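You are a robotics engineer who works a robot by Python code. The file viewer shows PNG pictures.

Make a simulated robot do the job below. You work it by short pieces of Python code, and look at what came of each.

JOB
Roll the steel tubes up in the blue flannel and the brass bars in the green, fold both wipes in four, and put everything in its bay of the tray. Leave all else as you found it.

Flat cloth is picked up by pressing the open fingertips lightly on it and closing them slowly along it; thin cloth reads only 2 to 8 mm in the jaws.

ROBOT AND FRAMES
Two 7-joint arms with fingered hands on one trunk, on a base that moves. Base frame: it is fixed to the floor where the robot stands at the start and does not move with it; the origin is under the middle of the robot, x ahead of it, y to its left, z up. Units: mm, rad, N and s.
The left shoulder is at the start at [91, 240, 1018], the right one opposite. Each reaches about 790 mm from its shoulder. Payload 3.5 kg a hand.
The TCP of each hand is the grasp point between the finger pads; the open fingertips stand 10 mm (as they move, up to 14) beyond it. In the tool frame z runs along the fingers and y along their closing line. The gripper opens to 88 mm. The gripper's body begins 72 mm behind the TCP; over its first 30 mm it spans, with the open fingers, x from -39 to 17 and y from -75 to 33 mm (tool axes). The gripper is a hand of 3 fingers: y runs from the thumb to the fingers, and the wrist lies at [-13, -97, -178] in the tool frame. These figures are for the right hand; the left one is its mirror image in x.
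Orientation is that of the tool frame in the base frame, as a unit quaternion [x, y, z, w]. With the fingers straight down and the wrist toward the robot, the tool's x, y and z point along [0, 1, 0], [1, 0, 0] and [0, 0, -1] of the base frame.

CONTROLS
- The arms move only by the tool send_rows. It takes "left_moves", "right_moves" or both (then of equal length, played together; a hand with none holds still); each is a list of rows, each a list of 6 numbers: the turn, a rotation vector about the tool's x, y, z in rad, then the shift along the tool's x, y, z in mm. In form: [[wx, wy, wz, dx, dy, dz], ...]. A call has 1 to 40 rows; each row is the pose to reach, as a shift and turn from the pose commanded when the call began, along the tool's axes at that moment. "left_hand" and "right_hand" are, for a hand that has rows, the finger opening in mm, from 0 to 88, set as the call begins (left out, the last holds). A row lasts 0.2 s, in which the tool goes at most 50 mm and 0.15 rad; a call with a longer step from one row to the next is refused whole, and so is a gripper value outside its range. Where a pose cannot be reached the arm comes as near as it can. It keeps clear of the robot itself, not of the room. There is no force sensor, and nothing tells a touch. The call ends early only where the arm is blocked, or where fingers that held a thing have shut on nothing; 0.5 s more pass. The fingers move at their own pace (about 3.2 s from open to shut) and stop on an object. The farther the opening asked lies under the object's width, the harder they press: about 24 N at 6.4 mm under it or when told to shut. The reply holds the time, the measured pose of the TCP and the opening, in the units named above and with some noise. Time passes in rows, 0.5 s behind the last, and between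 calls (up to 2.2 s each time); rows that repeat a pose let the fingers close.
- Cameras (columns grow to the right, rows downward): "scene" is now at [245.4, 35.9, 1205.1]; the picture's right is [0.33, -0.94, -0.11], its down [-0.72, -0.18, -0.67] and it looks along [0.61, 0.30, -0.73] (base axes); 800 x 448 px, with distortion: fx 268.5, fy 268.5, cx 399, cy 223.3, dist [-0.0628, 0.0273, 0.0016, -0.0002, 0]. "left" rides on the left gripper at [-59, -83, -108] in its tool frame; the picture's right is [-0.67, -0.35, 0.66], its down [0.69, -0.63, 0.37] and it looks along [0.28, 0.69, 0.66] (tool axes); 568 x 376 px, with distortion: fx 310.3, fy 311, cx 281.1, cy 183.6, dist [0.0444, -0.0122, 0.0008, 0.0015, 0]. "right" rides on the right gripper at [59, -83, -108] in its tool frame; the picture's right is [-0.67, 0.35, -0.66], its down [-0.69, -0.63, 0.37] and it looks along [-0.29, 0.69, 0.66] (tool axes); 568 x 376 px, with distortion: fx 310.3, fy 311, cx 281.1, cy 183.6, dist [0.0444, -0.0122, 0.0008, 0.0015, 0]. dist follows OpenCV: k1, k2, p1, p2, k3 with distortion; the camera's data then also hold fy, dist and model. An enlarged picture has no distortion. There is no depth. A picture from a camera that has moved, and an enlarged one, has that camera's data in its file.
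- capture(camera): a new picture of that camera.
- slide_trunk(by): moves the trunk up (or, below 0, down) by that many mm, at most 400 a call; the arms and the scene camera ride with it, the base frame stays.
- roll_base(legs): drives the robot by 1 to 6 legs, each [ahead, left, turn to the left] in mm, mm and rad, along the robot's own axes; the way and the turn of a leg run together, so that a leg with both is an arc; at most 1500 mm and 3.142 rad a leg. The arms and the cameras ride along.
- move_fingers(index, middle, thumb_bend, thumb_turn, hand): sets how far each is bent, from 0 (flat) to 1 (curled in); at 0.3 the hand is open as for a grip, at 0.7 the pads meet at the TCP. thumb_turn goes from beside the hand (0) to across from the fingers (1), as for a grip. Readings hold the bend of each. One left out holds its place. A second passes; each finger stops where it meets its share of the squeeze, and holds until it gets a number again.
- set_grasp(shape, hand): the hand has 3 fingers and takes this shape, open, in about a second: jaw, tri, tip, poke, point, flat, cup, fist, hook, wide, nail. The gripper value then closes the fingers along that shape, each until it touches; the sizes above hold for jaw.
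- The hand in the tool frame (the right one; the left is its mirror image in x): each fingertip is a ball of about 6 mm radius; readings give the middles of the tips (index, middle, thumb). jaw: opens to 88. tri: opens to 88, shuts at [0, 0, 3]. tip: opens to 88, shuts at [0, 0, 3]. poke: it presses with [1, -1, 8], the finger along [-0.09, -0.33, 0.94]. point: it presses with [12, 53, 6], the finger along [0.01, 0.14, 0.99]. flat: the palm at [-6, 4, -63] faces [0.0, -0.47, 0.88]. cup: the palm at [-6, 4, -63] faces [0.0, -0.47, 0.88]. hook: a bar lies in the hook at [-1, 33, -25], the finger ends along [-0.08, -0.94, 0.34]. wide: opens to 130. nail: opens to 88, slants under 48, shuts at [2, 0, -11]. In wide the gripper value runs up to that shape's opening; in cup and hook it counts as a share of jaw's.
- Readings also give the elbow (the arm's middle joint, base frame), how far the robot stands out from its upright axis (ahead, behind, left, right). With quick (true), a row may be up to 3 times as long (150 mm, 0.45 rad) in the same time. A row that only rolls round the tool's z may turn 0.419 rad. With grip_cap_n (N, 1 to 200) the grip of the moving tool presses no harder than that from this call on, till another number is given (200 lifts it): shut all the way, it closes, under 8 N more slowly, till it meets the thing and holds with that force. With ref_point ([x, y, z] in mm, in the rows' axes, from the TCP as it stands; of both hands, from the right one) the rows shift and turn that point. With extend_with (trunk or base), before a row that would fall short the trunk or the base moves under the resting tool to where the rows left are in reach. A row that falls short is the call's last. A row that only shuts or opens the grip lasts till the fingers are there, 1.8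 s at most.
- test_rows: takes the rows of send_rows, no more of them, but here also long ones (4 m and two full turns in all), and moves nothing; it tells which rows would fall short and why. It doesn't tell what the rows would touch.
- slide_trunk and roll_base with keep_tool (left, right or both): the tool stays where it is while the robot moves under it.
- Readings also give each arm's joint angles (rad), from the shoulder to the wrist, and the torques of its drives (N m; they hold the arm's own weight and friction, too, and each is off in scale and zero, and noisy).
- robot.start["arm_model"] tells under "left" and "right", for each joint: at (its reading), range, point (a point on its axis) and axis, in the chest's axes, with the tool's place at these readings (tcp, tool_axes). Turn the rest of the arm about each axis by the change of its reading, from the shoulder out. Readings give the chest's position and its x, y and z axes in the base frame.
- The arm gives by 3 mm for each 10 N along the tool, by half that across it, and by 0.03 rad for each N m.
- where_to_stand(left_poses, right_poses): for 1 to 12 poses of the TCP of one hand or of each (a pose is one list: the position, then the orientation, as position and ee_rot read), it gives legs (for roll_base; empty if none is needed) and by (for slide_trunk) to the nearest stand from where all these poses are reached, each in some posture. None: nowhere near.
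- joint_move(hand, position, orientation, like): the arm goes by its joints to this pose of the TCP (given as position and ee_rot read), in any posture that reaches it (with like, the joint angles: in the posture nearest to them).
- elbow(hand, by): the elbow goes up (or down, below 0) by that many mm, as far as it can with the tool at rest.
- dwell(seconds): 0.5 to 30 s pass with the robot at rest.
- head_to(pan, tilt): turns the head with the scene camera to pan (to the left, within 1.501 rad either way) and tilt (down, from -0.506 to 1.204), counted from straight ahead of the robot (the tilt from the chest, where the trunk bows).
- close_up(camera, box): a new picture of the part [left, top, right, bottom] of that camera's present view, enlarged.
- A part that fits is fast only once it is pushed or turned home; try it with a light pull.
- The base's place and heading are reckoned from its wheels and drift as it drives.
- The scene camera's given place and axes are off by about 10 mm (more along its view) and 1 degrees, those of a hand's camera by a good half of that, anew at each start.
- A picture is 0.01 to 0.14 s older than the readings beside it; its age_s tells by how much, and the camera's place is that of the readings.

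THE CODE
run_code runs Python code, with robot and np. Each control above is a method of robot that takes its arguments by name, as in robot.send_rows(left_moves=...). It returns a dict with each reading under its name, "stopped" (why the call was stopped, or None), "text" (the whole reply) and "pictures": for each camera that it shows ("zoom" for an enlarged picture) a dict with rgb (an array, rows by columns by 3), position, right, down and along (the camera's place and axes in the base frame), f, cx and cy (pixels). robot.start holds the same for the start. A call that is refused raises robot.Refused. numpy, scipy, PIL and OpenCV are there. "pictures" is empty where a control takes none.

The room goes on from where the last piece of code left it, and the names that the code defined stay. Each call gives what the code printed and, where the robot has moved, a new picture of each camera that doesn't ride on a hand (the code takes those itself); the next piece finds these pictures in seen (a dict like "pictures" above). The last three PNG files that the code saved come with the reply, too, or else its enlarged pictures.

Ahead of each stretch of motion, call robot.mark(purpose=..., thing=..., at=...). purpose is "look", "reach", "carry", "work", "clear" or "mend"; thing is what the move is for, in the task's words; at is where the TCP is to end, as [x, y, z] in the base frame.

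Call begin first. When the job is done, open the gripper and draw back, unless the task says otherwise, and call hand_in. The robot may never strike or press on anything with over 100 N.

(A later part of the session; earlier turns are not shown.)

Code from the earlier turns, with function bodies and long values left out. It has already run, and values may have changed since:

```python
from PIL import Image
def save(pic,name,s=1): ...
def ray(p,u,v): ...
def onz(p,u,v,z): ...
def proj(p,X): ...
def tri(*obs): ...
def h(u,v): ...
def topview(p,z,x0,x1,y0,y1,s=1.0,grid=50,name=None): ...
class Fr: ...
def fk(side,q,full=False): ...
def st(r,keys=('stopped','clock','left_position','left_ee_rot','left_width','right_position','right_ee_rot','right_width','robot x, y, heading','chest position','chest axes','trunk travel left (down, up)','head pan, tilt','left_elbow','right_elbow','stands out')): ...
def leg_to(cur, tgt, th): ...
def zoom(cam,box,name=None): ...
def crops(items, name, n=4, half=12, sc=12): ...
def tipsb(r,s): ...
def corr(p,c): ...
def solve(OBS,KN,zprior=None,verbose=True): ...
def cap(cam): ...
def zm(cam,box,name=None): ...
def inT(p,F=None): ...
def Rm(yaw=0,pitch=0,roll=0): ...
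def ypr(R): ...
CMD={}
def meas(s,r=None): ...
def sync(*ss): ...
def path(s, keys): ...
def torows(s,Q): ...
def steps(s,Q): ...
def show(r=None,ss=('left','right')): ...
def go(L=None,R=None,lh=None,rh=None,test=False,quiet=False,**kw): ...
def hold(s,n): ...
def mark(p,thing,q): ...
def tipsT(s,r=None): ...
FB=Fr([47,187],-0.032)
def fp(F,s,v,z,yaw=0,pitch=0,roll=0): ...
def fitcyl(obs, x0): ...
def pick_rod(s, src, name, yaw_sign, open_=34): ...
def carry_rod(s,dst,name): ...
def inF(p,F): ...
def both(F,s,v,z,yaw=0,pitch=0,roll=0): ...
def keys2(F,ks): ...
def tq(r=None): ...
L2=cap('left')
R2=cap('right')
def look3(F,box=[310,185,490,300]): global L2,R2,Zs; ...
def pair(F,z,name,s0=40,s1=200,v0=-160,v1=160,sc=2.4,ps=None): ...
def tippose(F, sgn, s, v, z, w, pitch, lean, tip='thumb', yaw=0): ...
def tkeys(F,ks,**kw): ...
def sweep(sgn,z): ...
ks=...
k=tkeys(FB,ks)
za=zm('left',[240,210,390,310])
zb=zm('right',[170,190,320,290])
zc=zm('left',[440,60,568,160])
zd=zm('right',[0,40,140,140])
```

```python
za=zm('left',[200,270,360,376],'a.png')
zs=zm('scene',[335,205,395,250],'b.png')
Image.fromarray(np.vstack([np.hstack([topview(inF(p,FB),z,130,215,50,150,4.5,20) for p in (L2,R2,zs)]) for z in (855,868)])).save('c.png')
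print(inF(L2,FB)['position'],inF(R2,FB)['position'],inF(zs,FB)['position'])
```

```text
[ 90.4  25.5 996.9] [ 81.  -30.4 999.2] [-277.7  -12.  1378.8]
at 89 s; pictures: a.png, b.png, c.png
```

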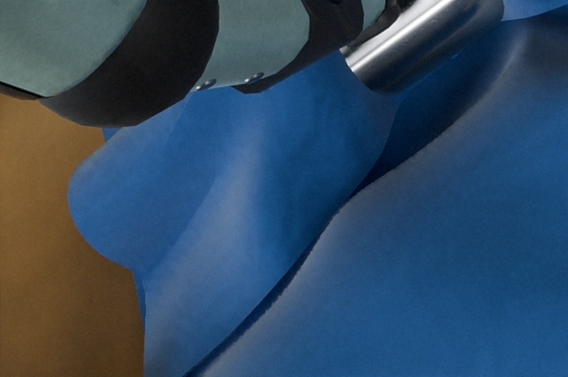

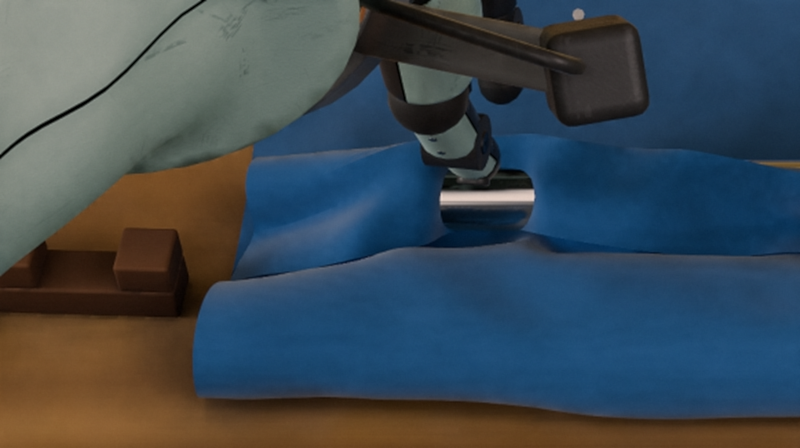

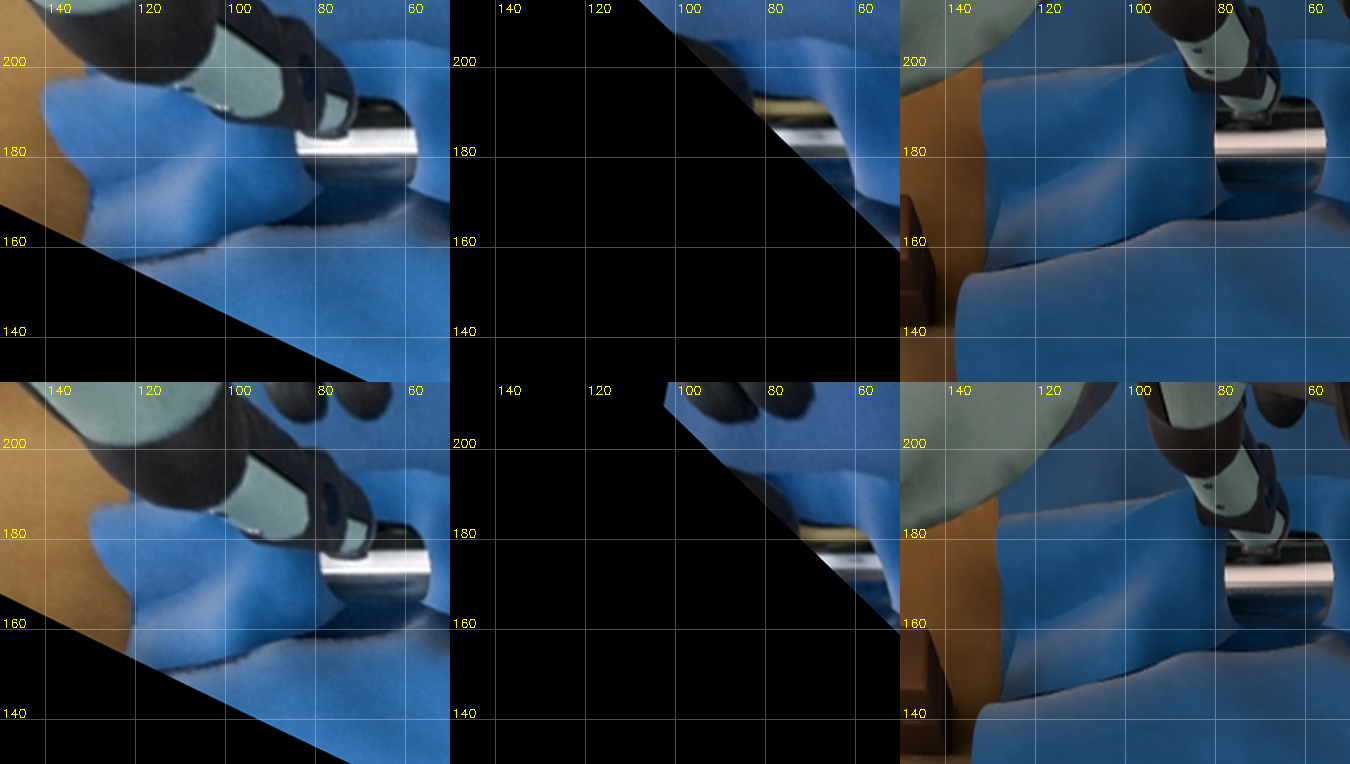

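```python
ql=fp(FB,186,109,862.5,0,6,0);qr=fp(FB,184,-69,862.8,0,10,0)
def upz(q,dz): q=np.array(q,float).copy();q[2]+=dz;return q
mark('mend','steel tube caught in the hem',qr)
r=go(L=[(4,upz(ql,26)),(4,ql)],R=[(4,upz(qr,22)),(4,qr)],lh=28,rh=25)
print(FB.t(tipsT('left')),FB.t(tipsT('right')))
look3(FB,[330,190,475,270])
```

```text
t91.5 left [235.7 290.2 863.2  -1.7   6.1  -0. ] err [-0.6  0.2  0.7  0.1  0.1 -0. ] w 25.5 bend [0.57, 0.57, 0.58, 1.0]
t91.5 right [228.6 113.3 864.4  -1.5   9.8   0.3] err [-0.1  1.2  1.6  0.3 -0.2  0.3] w 25.5 bend [0.59, 0.59, 0.58, 1.0]
[[204.9 104.6 857.6]
 [204.8 118.7 856.8]
 [165.  109.4 861.8]] [[202.2 -62.9 857.7]
 [201.9 -76.5 858.4]
 [164.5 -68.  865.2]]
at 92 s; pictures: scene, b.png, a.png, c.png
```

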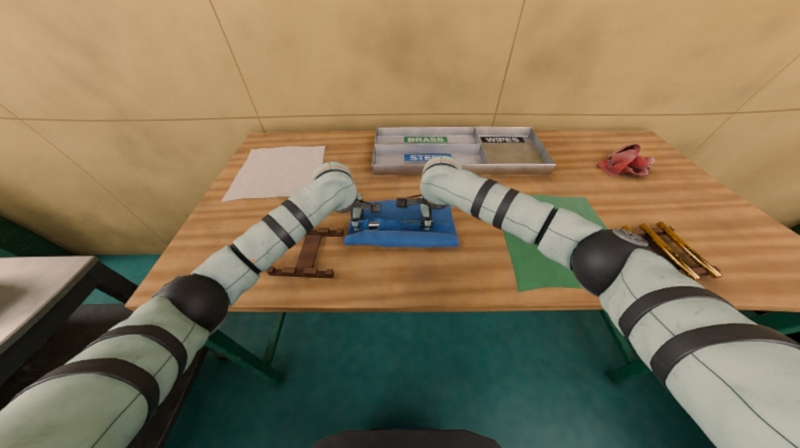

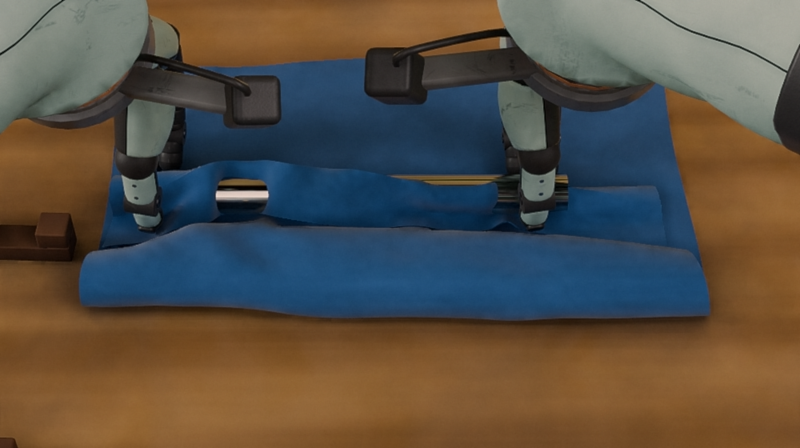

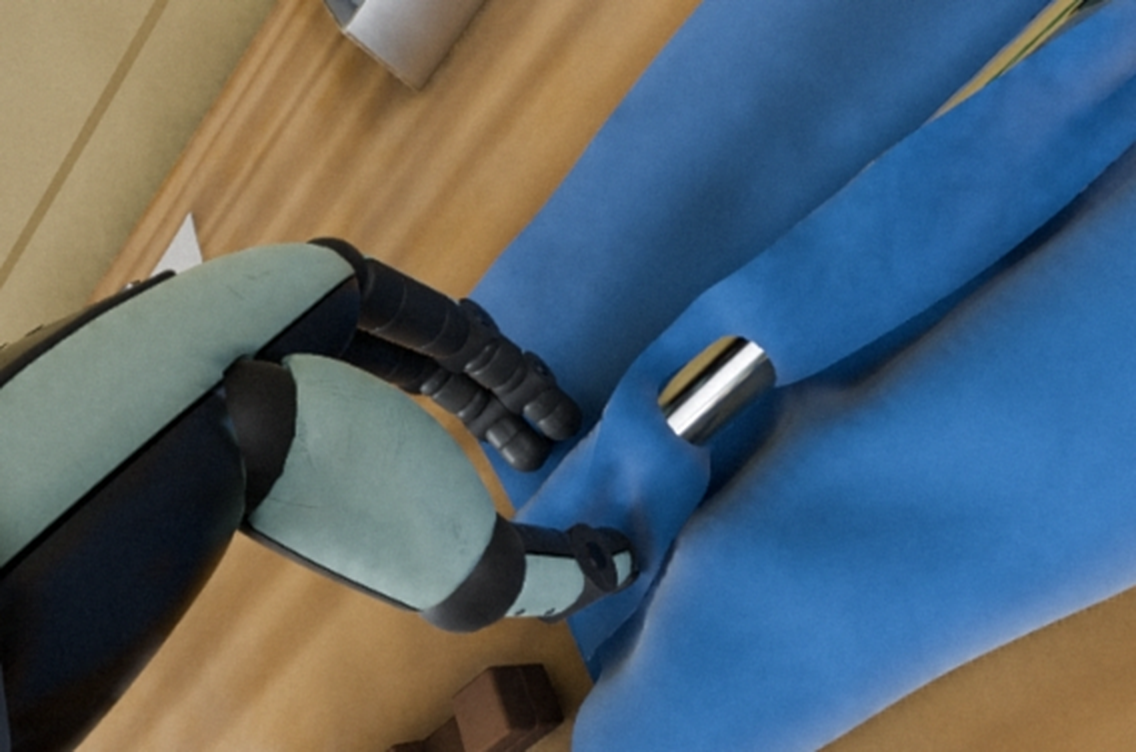

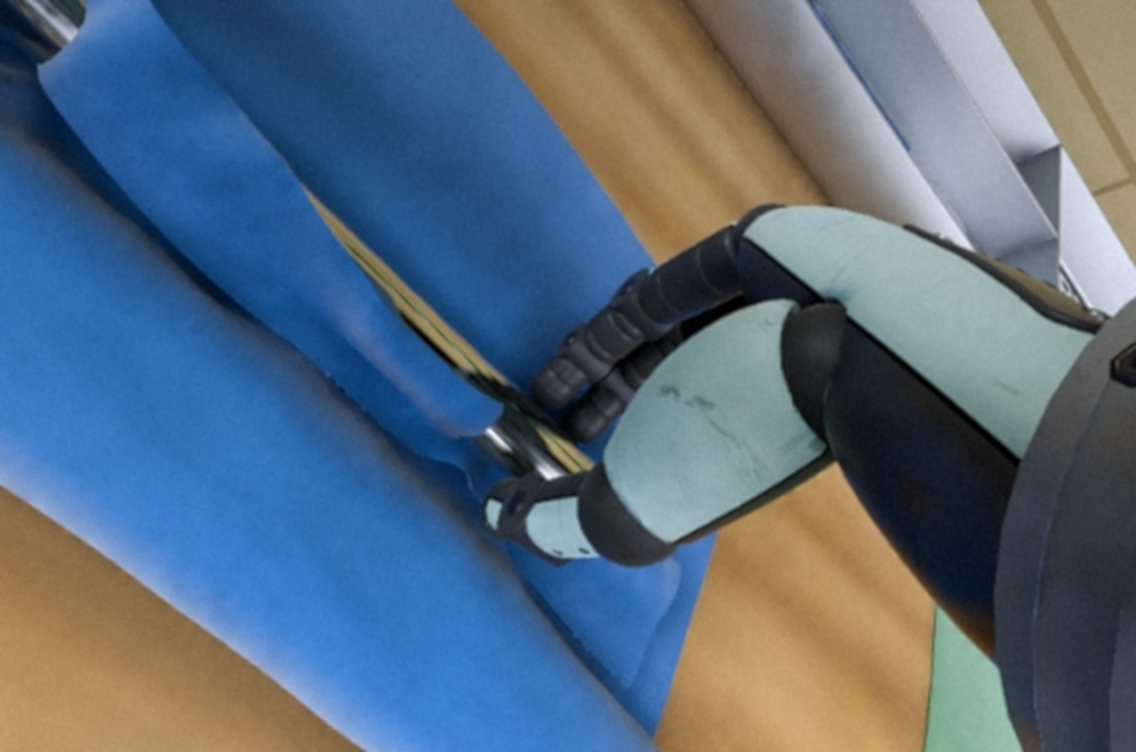

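```python
r=go(L=[(1,upz(ql,2.5)),(6,upz(ql,2.5))],R=[(1,upz(qr,.5)),(6,upz(qr,.5))],lh=0,rh=0,grip_cap_n=18)
print(r['left_fingertips'],r['right_fingertips'])
r=go(R=[(2,fp(FB,184,-70,869,0,10,-2)),(7,fp(FB,184,-112,870,0,10,-2.5))])
print(r['right_fingertips'])
look3(FB,[330,190,490,280])
```

```text
t93.2 left [235.  290.3 866.3  -1.7   6.   -0. ] err [-1.3  0.3  1.3  0.1 -0.  -0. ] w 0.0 bend [0.7, 0.71, 0.7, 1.0]
t93.2 right [228.6 113.3 865.4  -1.5   9.8   0.3] err [-0.1  1.2  2.1  0.3 -0.2  0.3] w 12.9 bend [0.66, 0.65, 0.62, 1.0]
[[-6.9, 1.0, 3.1], [11.3, 0.8, 3.3], [1.4, -7.2, 2.9]] [[4.8, 10.9, 3.2], [-10.7, 11.1, 2.7], [-0.8, -14.6, 2.4]]
STOPPED: stopped in row 9 (right hand): the held thing left the tool; the commanded pose is now the measured one
STOPPED stopped in row 9 (right hand): the held thing left the tool; the commanded pose is now the measured one
t96.0 left [236.  290.2 866.3  -1.7   6.1   0.1] err [-0.4  0.2  1.3  0.1  0.1  0.1] w 0.0 bend [0.7, 0.71, 0.7, 1.0]
t96.0 right [228.7  71.2 875.8  -1.7  10.   -2.2] err [ 1.4  2.   5.8  0.1 -0.   0.3] w 3.7 bend [0.71, 0.72, 0.68, 1.0]
Traceback (most recent call last):
  File "code37", line 4, in <module>
    r=go(R=[(2,fp(FB,184,-70,869,0,10,-2)),(7,fp(FB,184,-112,870,0,10,-2.5))])
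  File "code13", line 39, in go
    print('STOPPED:',r['stopped']);show(r);sync(*Q);raise RuntimeError('stopped')
                                                    ^^^^^^^^^^^^^^^^^^^^^^^^^^^^^
RuntimeError: stopped
at 96 s; pictures: scene
```

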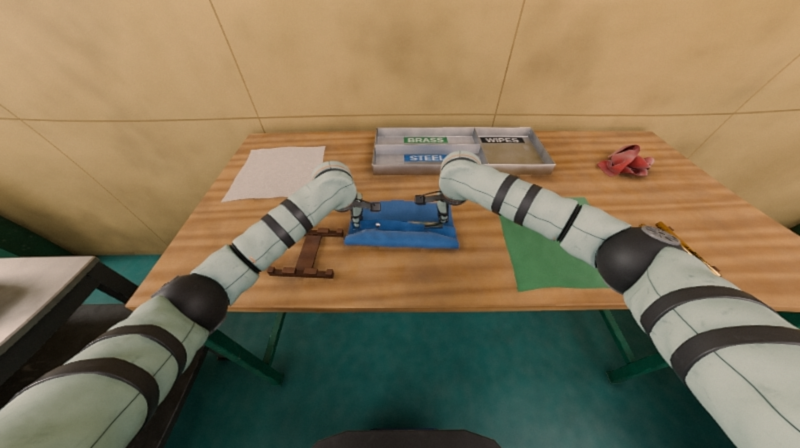

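```python
look3(FB,[330,190,490,280]);print(FB.t(tipsT('left')),FB.t(tipsT('right')))
pair(FB,862,'b.png',sc=3,s0=100,s1=230)
```

```text
[[186.2 102.3 863.1]
 [185.4 119.9 864.2]
 [178.1 110.6 864.2]] [[ 190.5 -105.2  873.1]
 [ 186.7 -120.2  874.7]
 [ 186.1 -110.1  877.4]]
at 98 s; pictures: a.png, c.png, b.png
```

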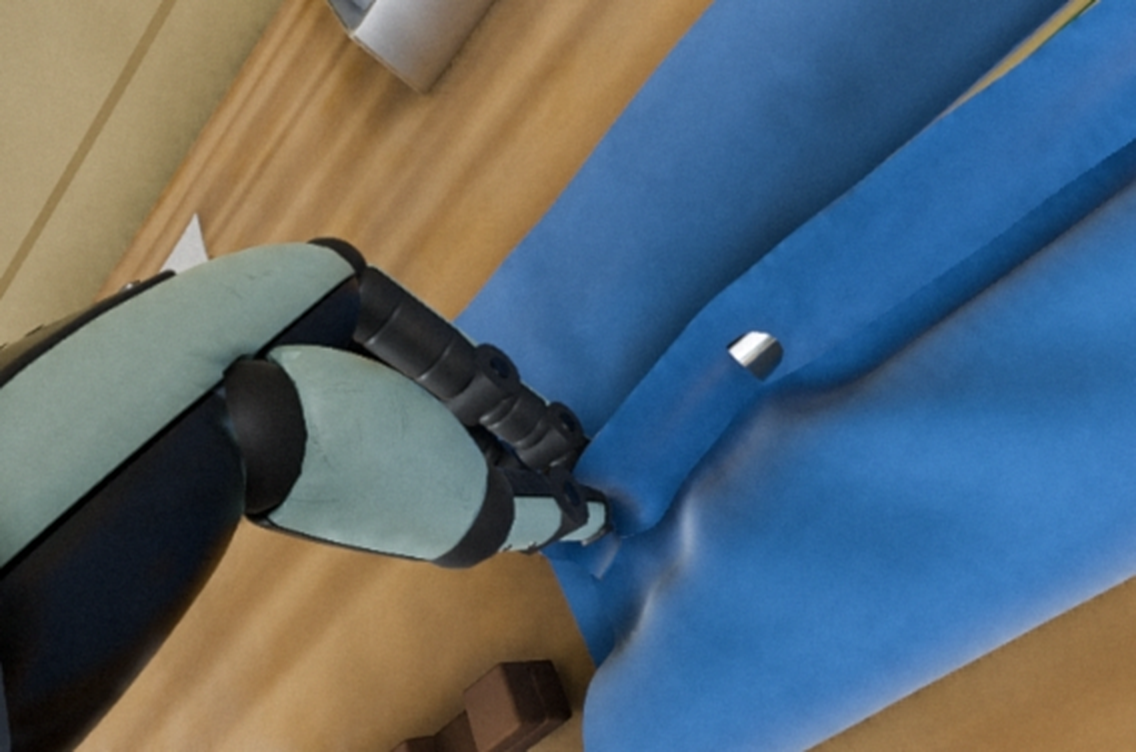

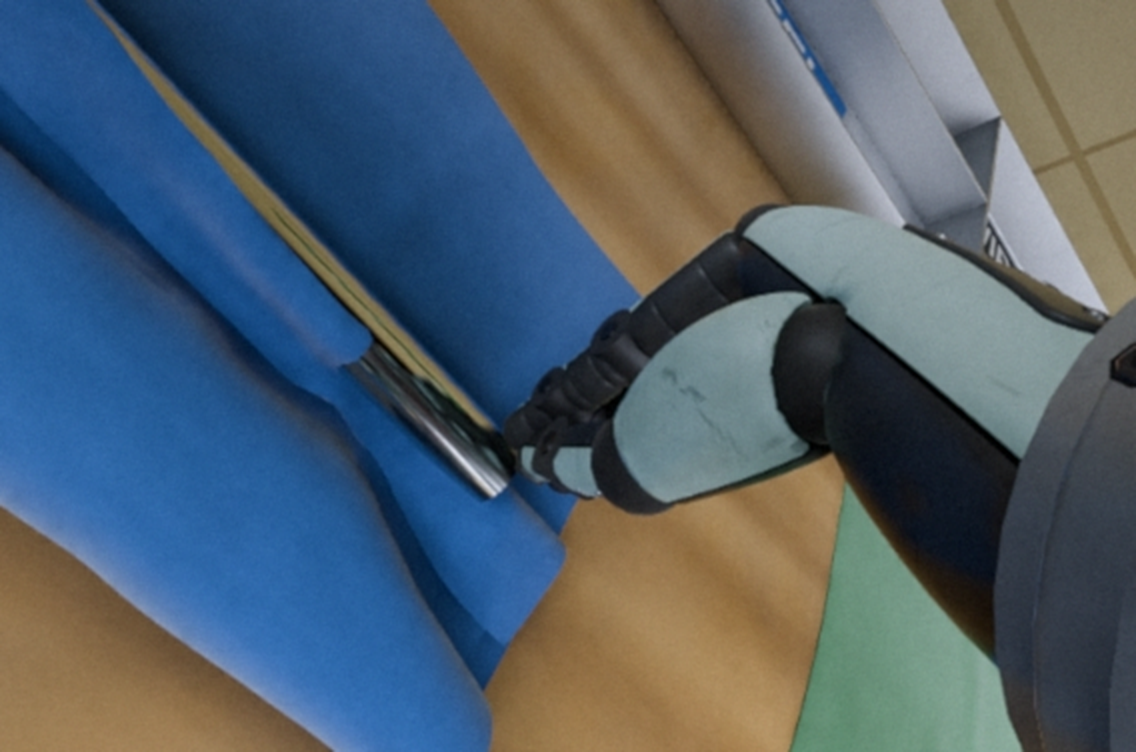

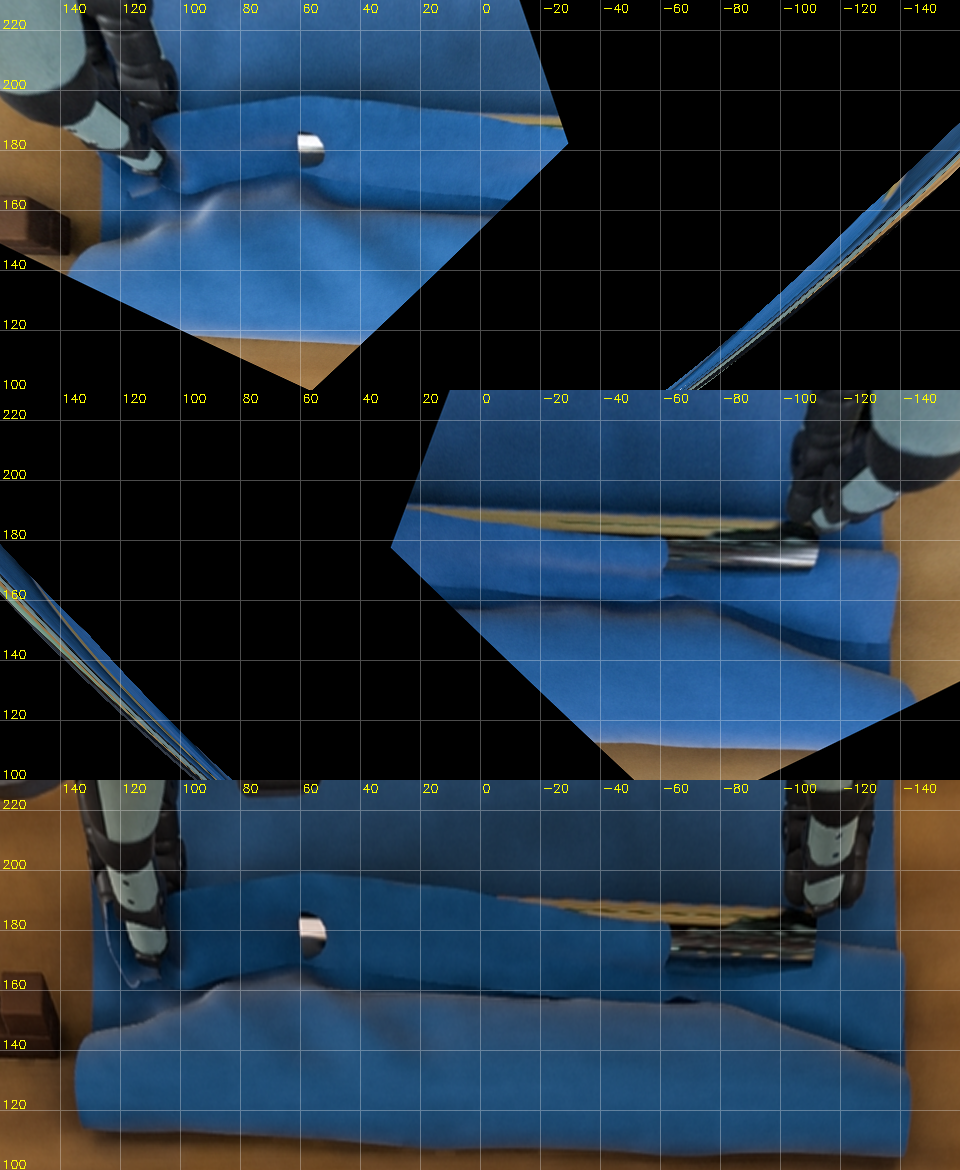

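```python
sync('right');CMD['right'][2]-=0
qr=fp(FB,179,-96,860.5,0,2,0)
mark('mend','steel tube caught in the hem',qr)
r=go(R=[(2,fp(FB,184,-104,883,0,6,-1)),(3,upz(qr,20)),(4,qr)],rh=26)
print(FB.t(tipsT('right')));tq()
R2=cap('right');save(R2,'a.png',2)
```

```text
t100.2 right [221.5  85.  861.3  -1.8   2.    0.2] err [-1.4 -0.3  0.8  0.1  0.   0.2] w 26.3 bend [0.58, 0.58, 0.57, 1.0]
[[ 196.6  -92.2  856.2]
 [ 197.6 -106.8  858.2]
 [ 158.3  -95.7  859.7]]
[9.83, 2.73, 5.61, 4.28, -0.07, 0.19, 0.06] [12.5, 2.68, 4.73, 1.88, 0.03, 0.12, 0.09]
at 100 s; pictures: scene, a.png
```

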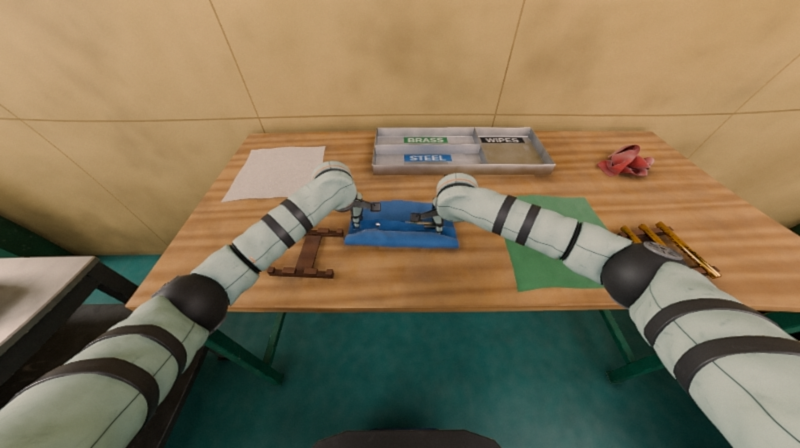

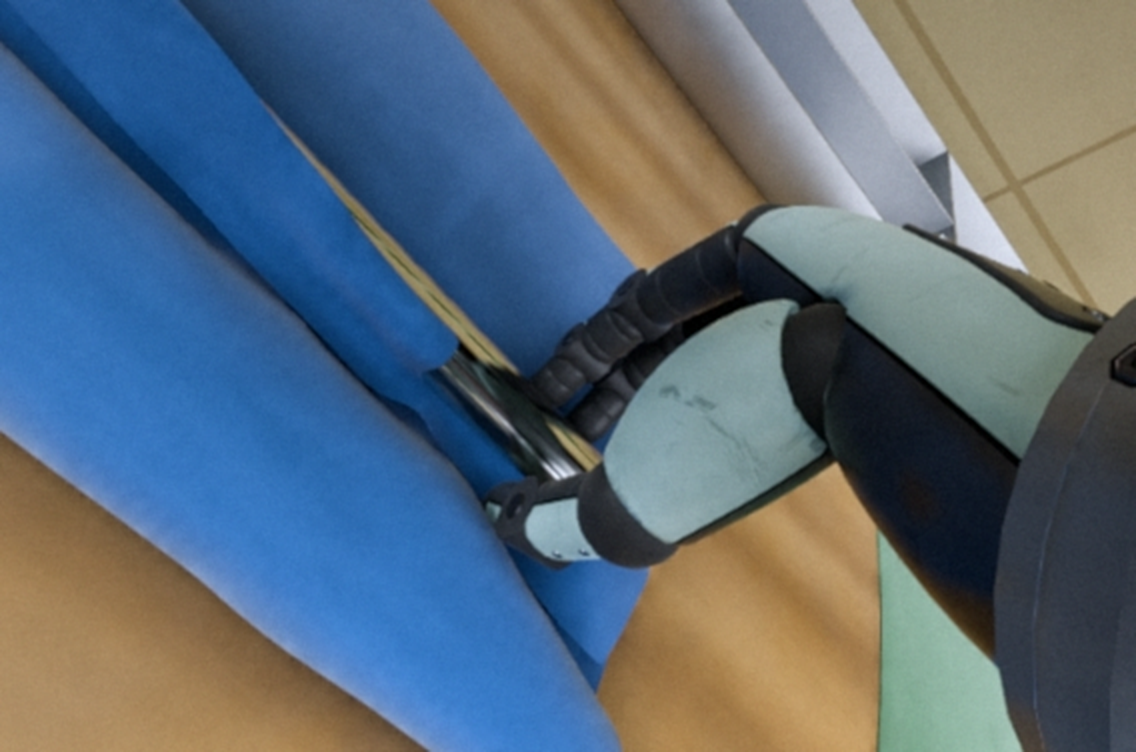

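```python
r=go(R=[(1,fp(FB,180,-94,861,0,1,0)),(4,fp(FB,180,-94,861,0,1,0))],rh=0,grip_cap_n=24);print(r['right_fingertips'])
r=go(R=[(8,fp(FB,180,-126,864,0,1,-1))]);print(r['right_fingertips']);tq()
look3(FB,[330,190,490,280])
```

```text
t101.7 right [222.8  87.1 860.5  -1.8   1.1  -0.3] err [-1.1 -0.1 -0.5  0.1  0.1 -0.3] w 8.9 bend [0.71, 0.71, 0.66, 1.0]
[[5.4, 4.7, 1.9], [-9.1, 5.0, -0.2], [-0.2, -2.9, -2.2]]
t104.0 right [220.8  62.3 863.9  -1.6   1.1  -0.1] err [-2.1  7.  -0.1  0.2  0.1  0.9] w 1.9 bend [0.71, 0.71, 0.69, 1.0]
[[6.4, 3.5, 3.2], [-9.8, 3.9, 1.2], [-0.2, -3.1, -0.3]]
[8.02, 11.57, 7.28, -1.79, -1.93, -2.71, -0.5] [10.46, 14.25, 4.81, -3.66, -1.91, -3.61, -0.56]
at 104 s; pictures: scene, b.png, a.png, c.png
```

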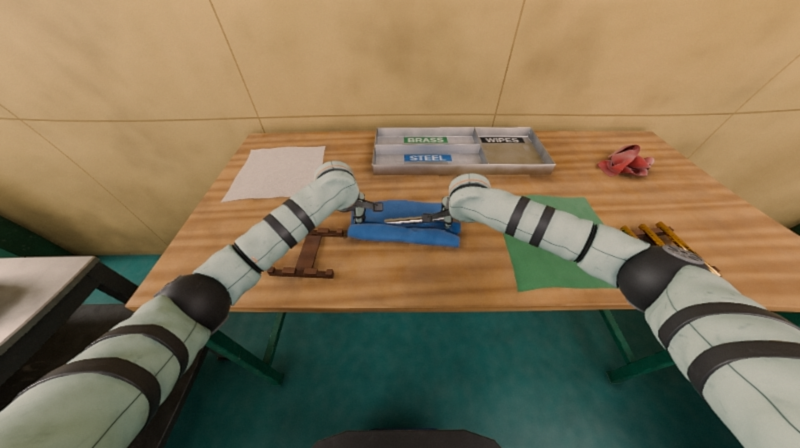

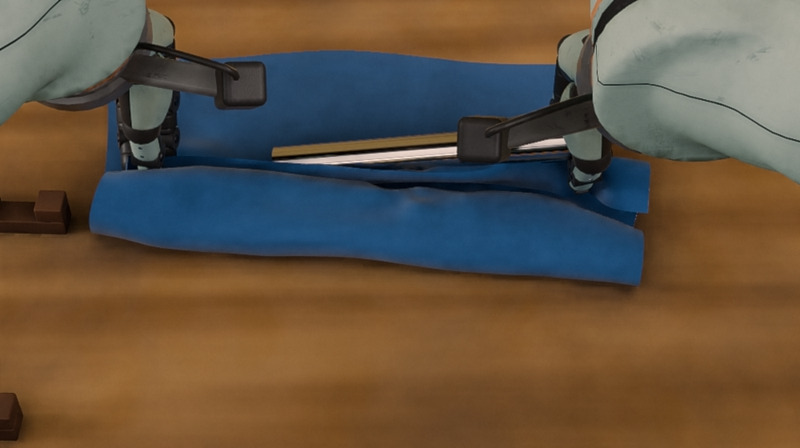

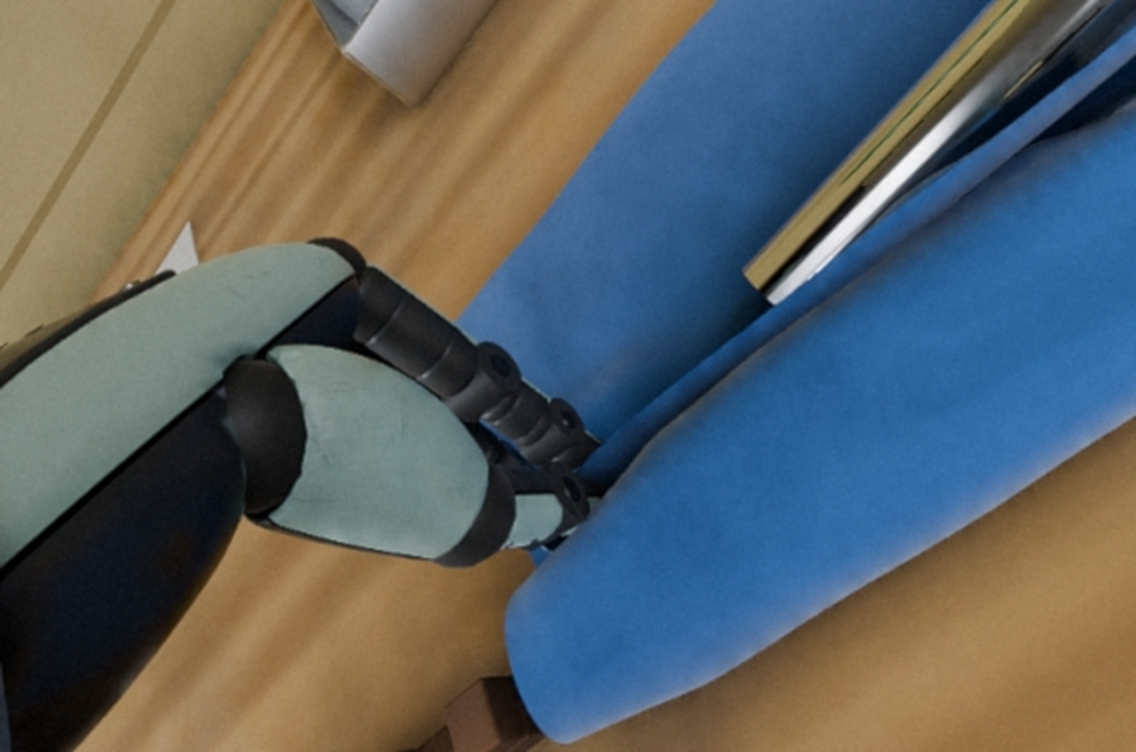

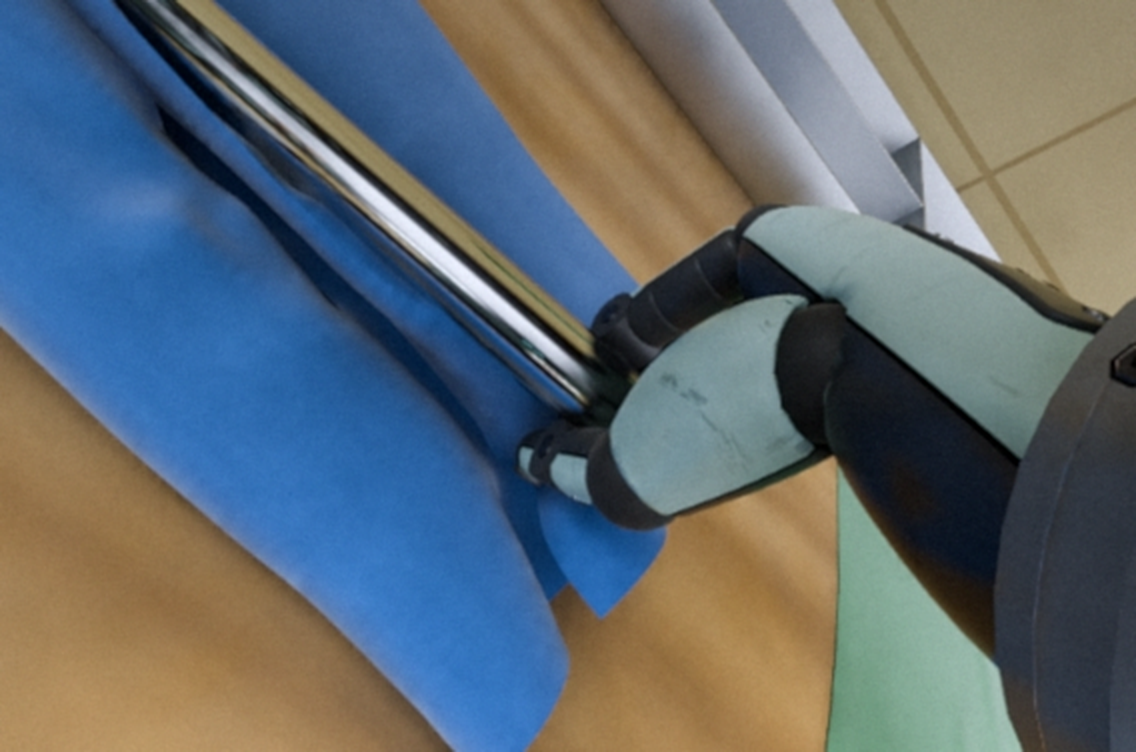

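```python
r=go(R=[(5,fp(FB,180,-92,864,0,1,0))]);print(r['right_fingertips']);tq();show()
look3(FB,[330,190,490,280])
```

```text
t105.5 right [222.9  89.  863.6  -1.9   1.1  -0. ] err [-1.1 -0.3 -0.4 -0.1  0.1 -0. ] w 1.9 bend [0.71, 0.71, 0.69, 1.0]
[[6.4, 3.5, 3.2], [-9.8, 3.9, 1.2], [-0.2, -3.1, -0.3]]
[9.91, 2.76, 5.63, 4.83, -0.03, 0.19, 0.12] [14.31, 2.45, 5.7, 2.54, -0.2, 0.2, 0.04]
t105.5 left [235.5 290.5 866.3  -1.7   6.1  -0. ] err [-0.9  0.5  1.3  0.1  0.1 -0. ] w 0.0 bend [0.7, 0.71, 0.7, 1.0]
t105.5 right [222.9  89.  863.6  -1.9   1.1  -0. ] err [-1.1 -0.3 -0.4 -0.1  0.1 -0. ] w 1.9 bend [0.71, 0.71, 0.69, 1.0]
at 106 s; pictures: scene, b.png, a.png, c.png
```

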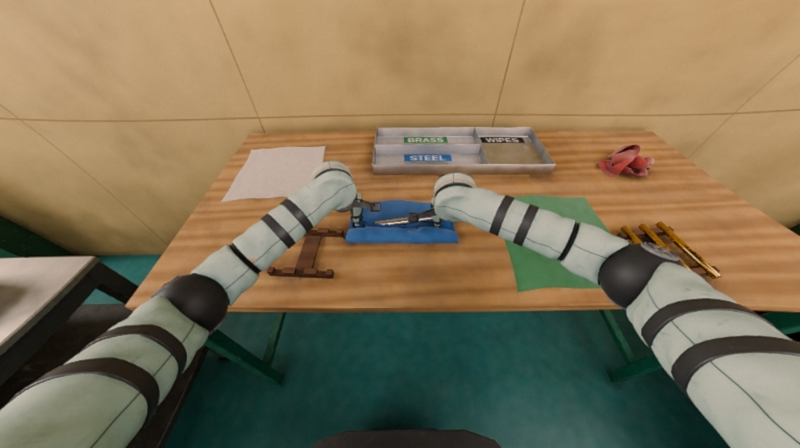

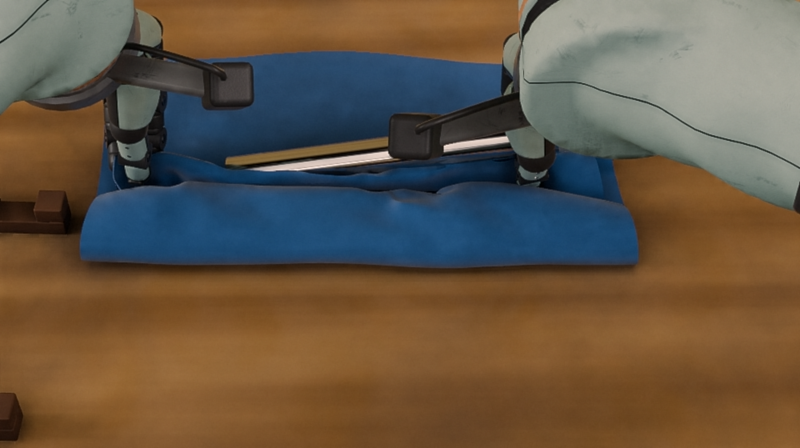

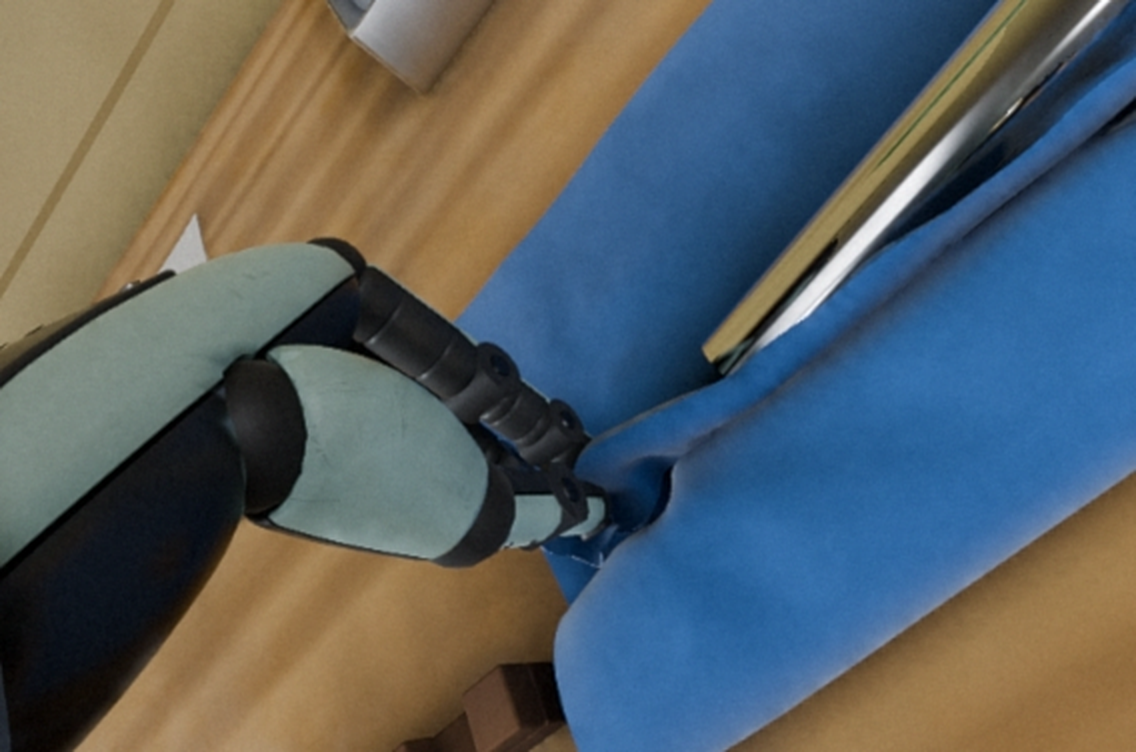

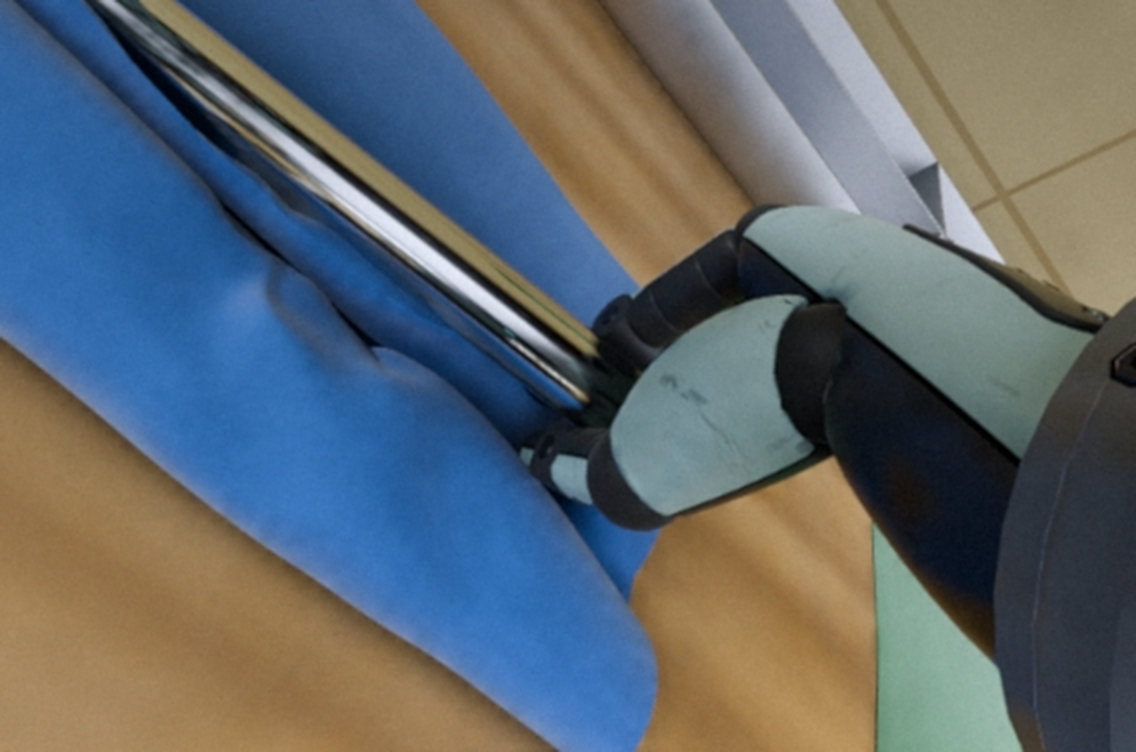

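```python
mark('mend','steel tube 3',fp(FB,210,-72,864))
r=go(R=[(3,fp(FB,182,-90,864,-9,5,0)),(5,fp(FB,184,-72,864,-10,10,0))])
r=go(R=[(4,fp(FB,188,-72,864.5,-10,8,0))],rh=24);print(r['right_fingertips'])
look3(FB,[330,190,490,280])
```

```text
t107.5 right [228.  109.  863.3 -11.7   9.7   0.1] err [-0.6 -0.1 -0.7  0.1 -0.3  0.1] w 1.5 bend [0.71, 0.71, 0.69, 1.0]
t108.9 right [231.7 108.7 863.9 -11.8   8.   -0.1] err [-0.9 -0.3 -0.6  0.1  0.  -0.1] w 24.8 bend [0.59, 0.58, 0.59, 1.0]
[[4.9, 18.1, 2.9], [-8.8, 19.3, 3.8], [0.2, -19.9, 3.2]]
at 109 s; pictures: scene, b.png, a.png, c.png
```

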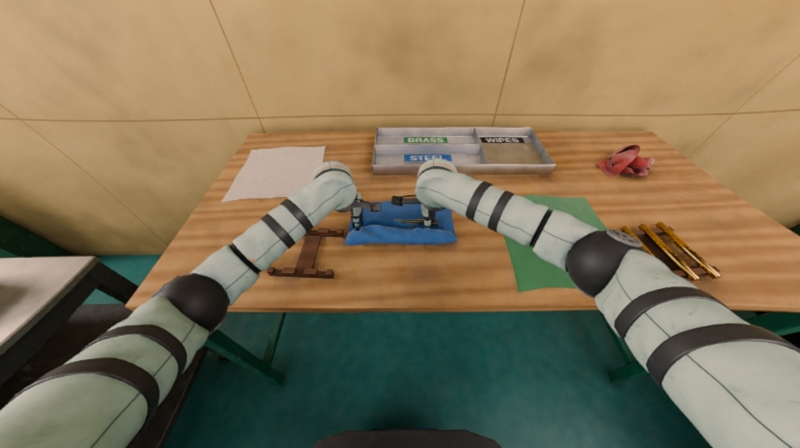

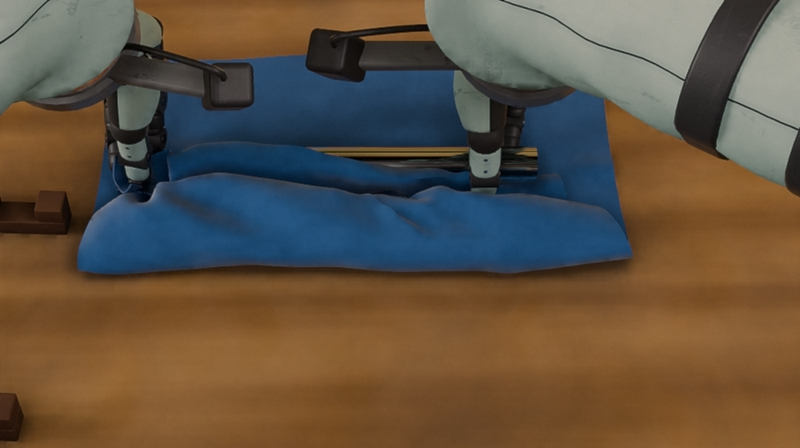

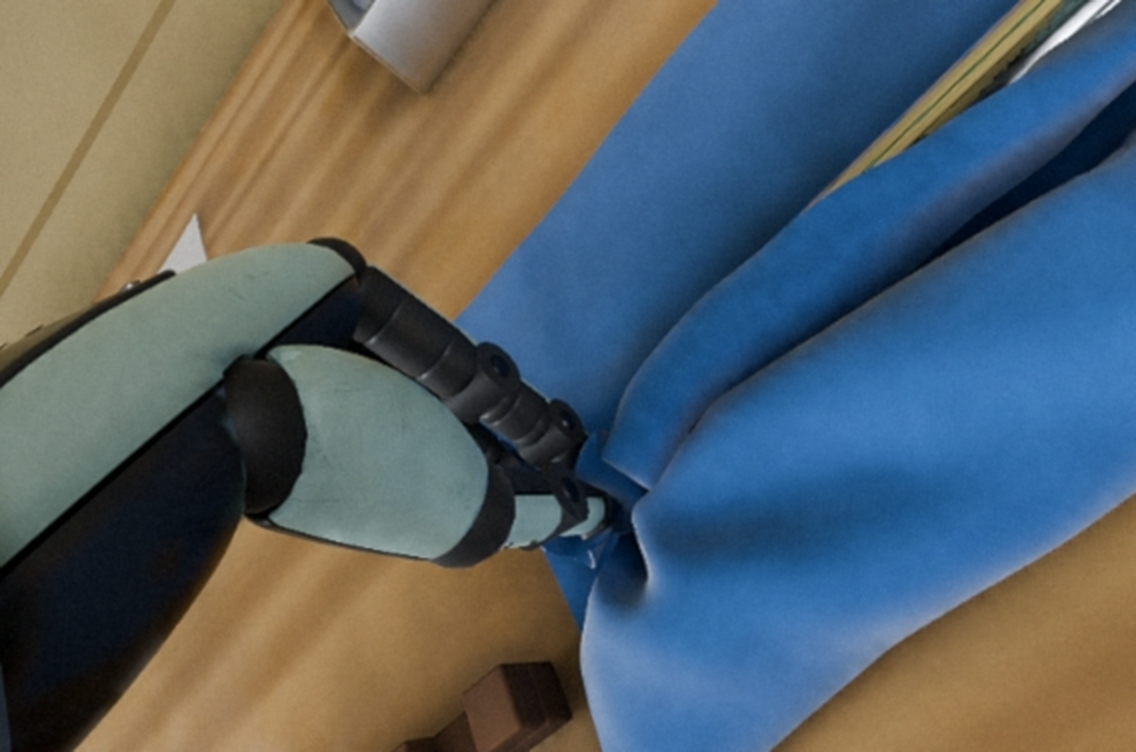

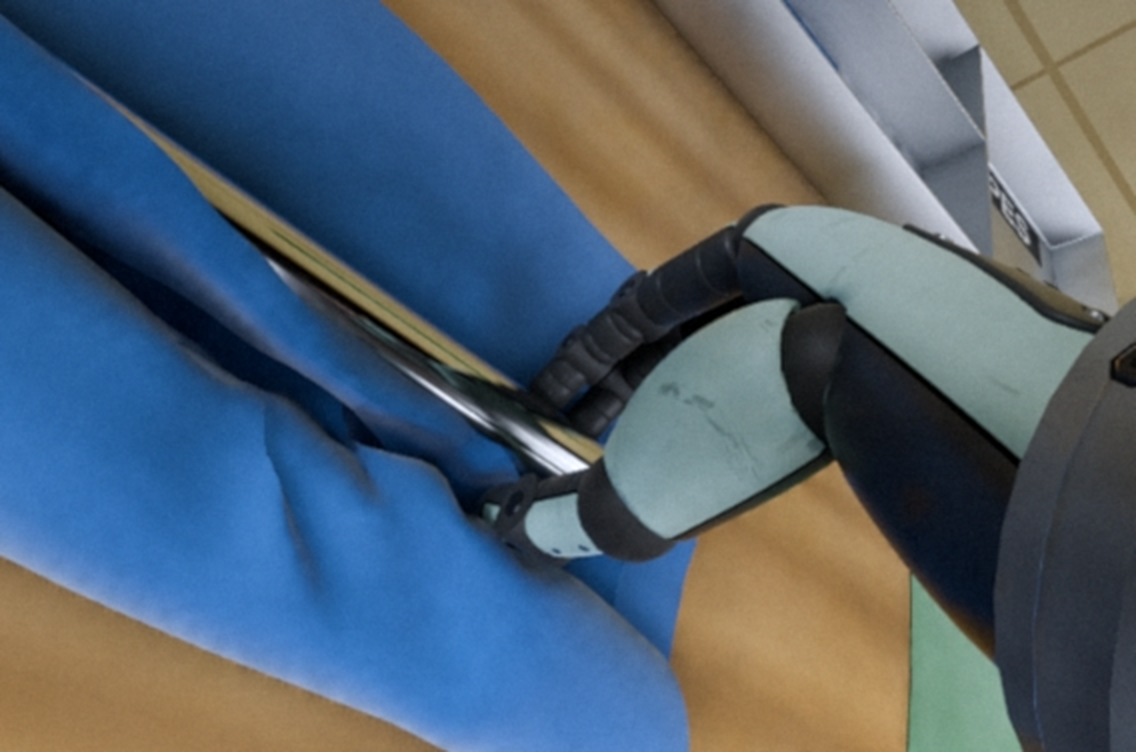

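```python
CMD['right'][2]-=1.8  # the tracked pose was resynced after the stop
mark('mend','blue flannel flap',fp(FB,165,112,895))
r=go(L=[(8,fp(FB,168,114,896,0,3,0))],R=[(5,fp(FB,204,-72,863,-3,4,0)),(3,fp(FB,200,-78,890,0,0,0))])
look3(FB,[330,190,490,280])
```

```text
t111.0 left [217.7 295.9 897.1  -1.8   3.3  -0. ] err [-0.9  0.3  1.1  0.1  0.3 -0. ] w 0.0 bend [0.7, 0.71, 0.7, 1.0]
t111.0 right [243.5 102.6 890.9  -2.   -0.1  -0.1] err [-0.9 -0.   0.9 -0.2 -0.1 -0.1] w 24.8 bend [0.59, 0.59, 0.58, 1.0]
at 111 s; pictures: scene, b.png, a.png, c.png
```

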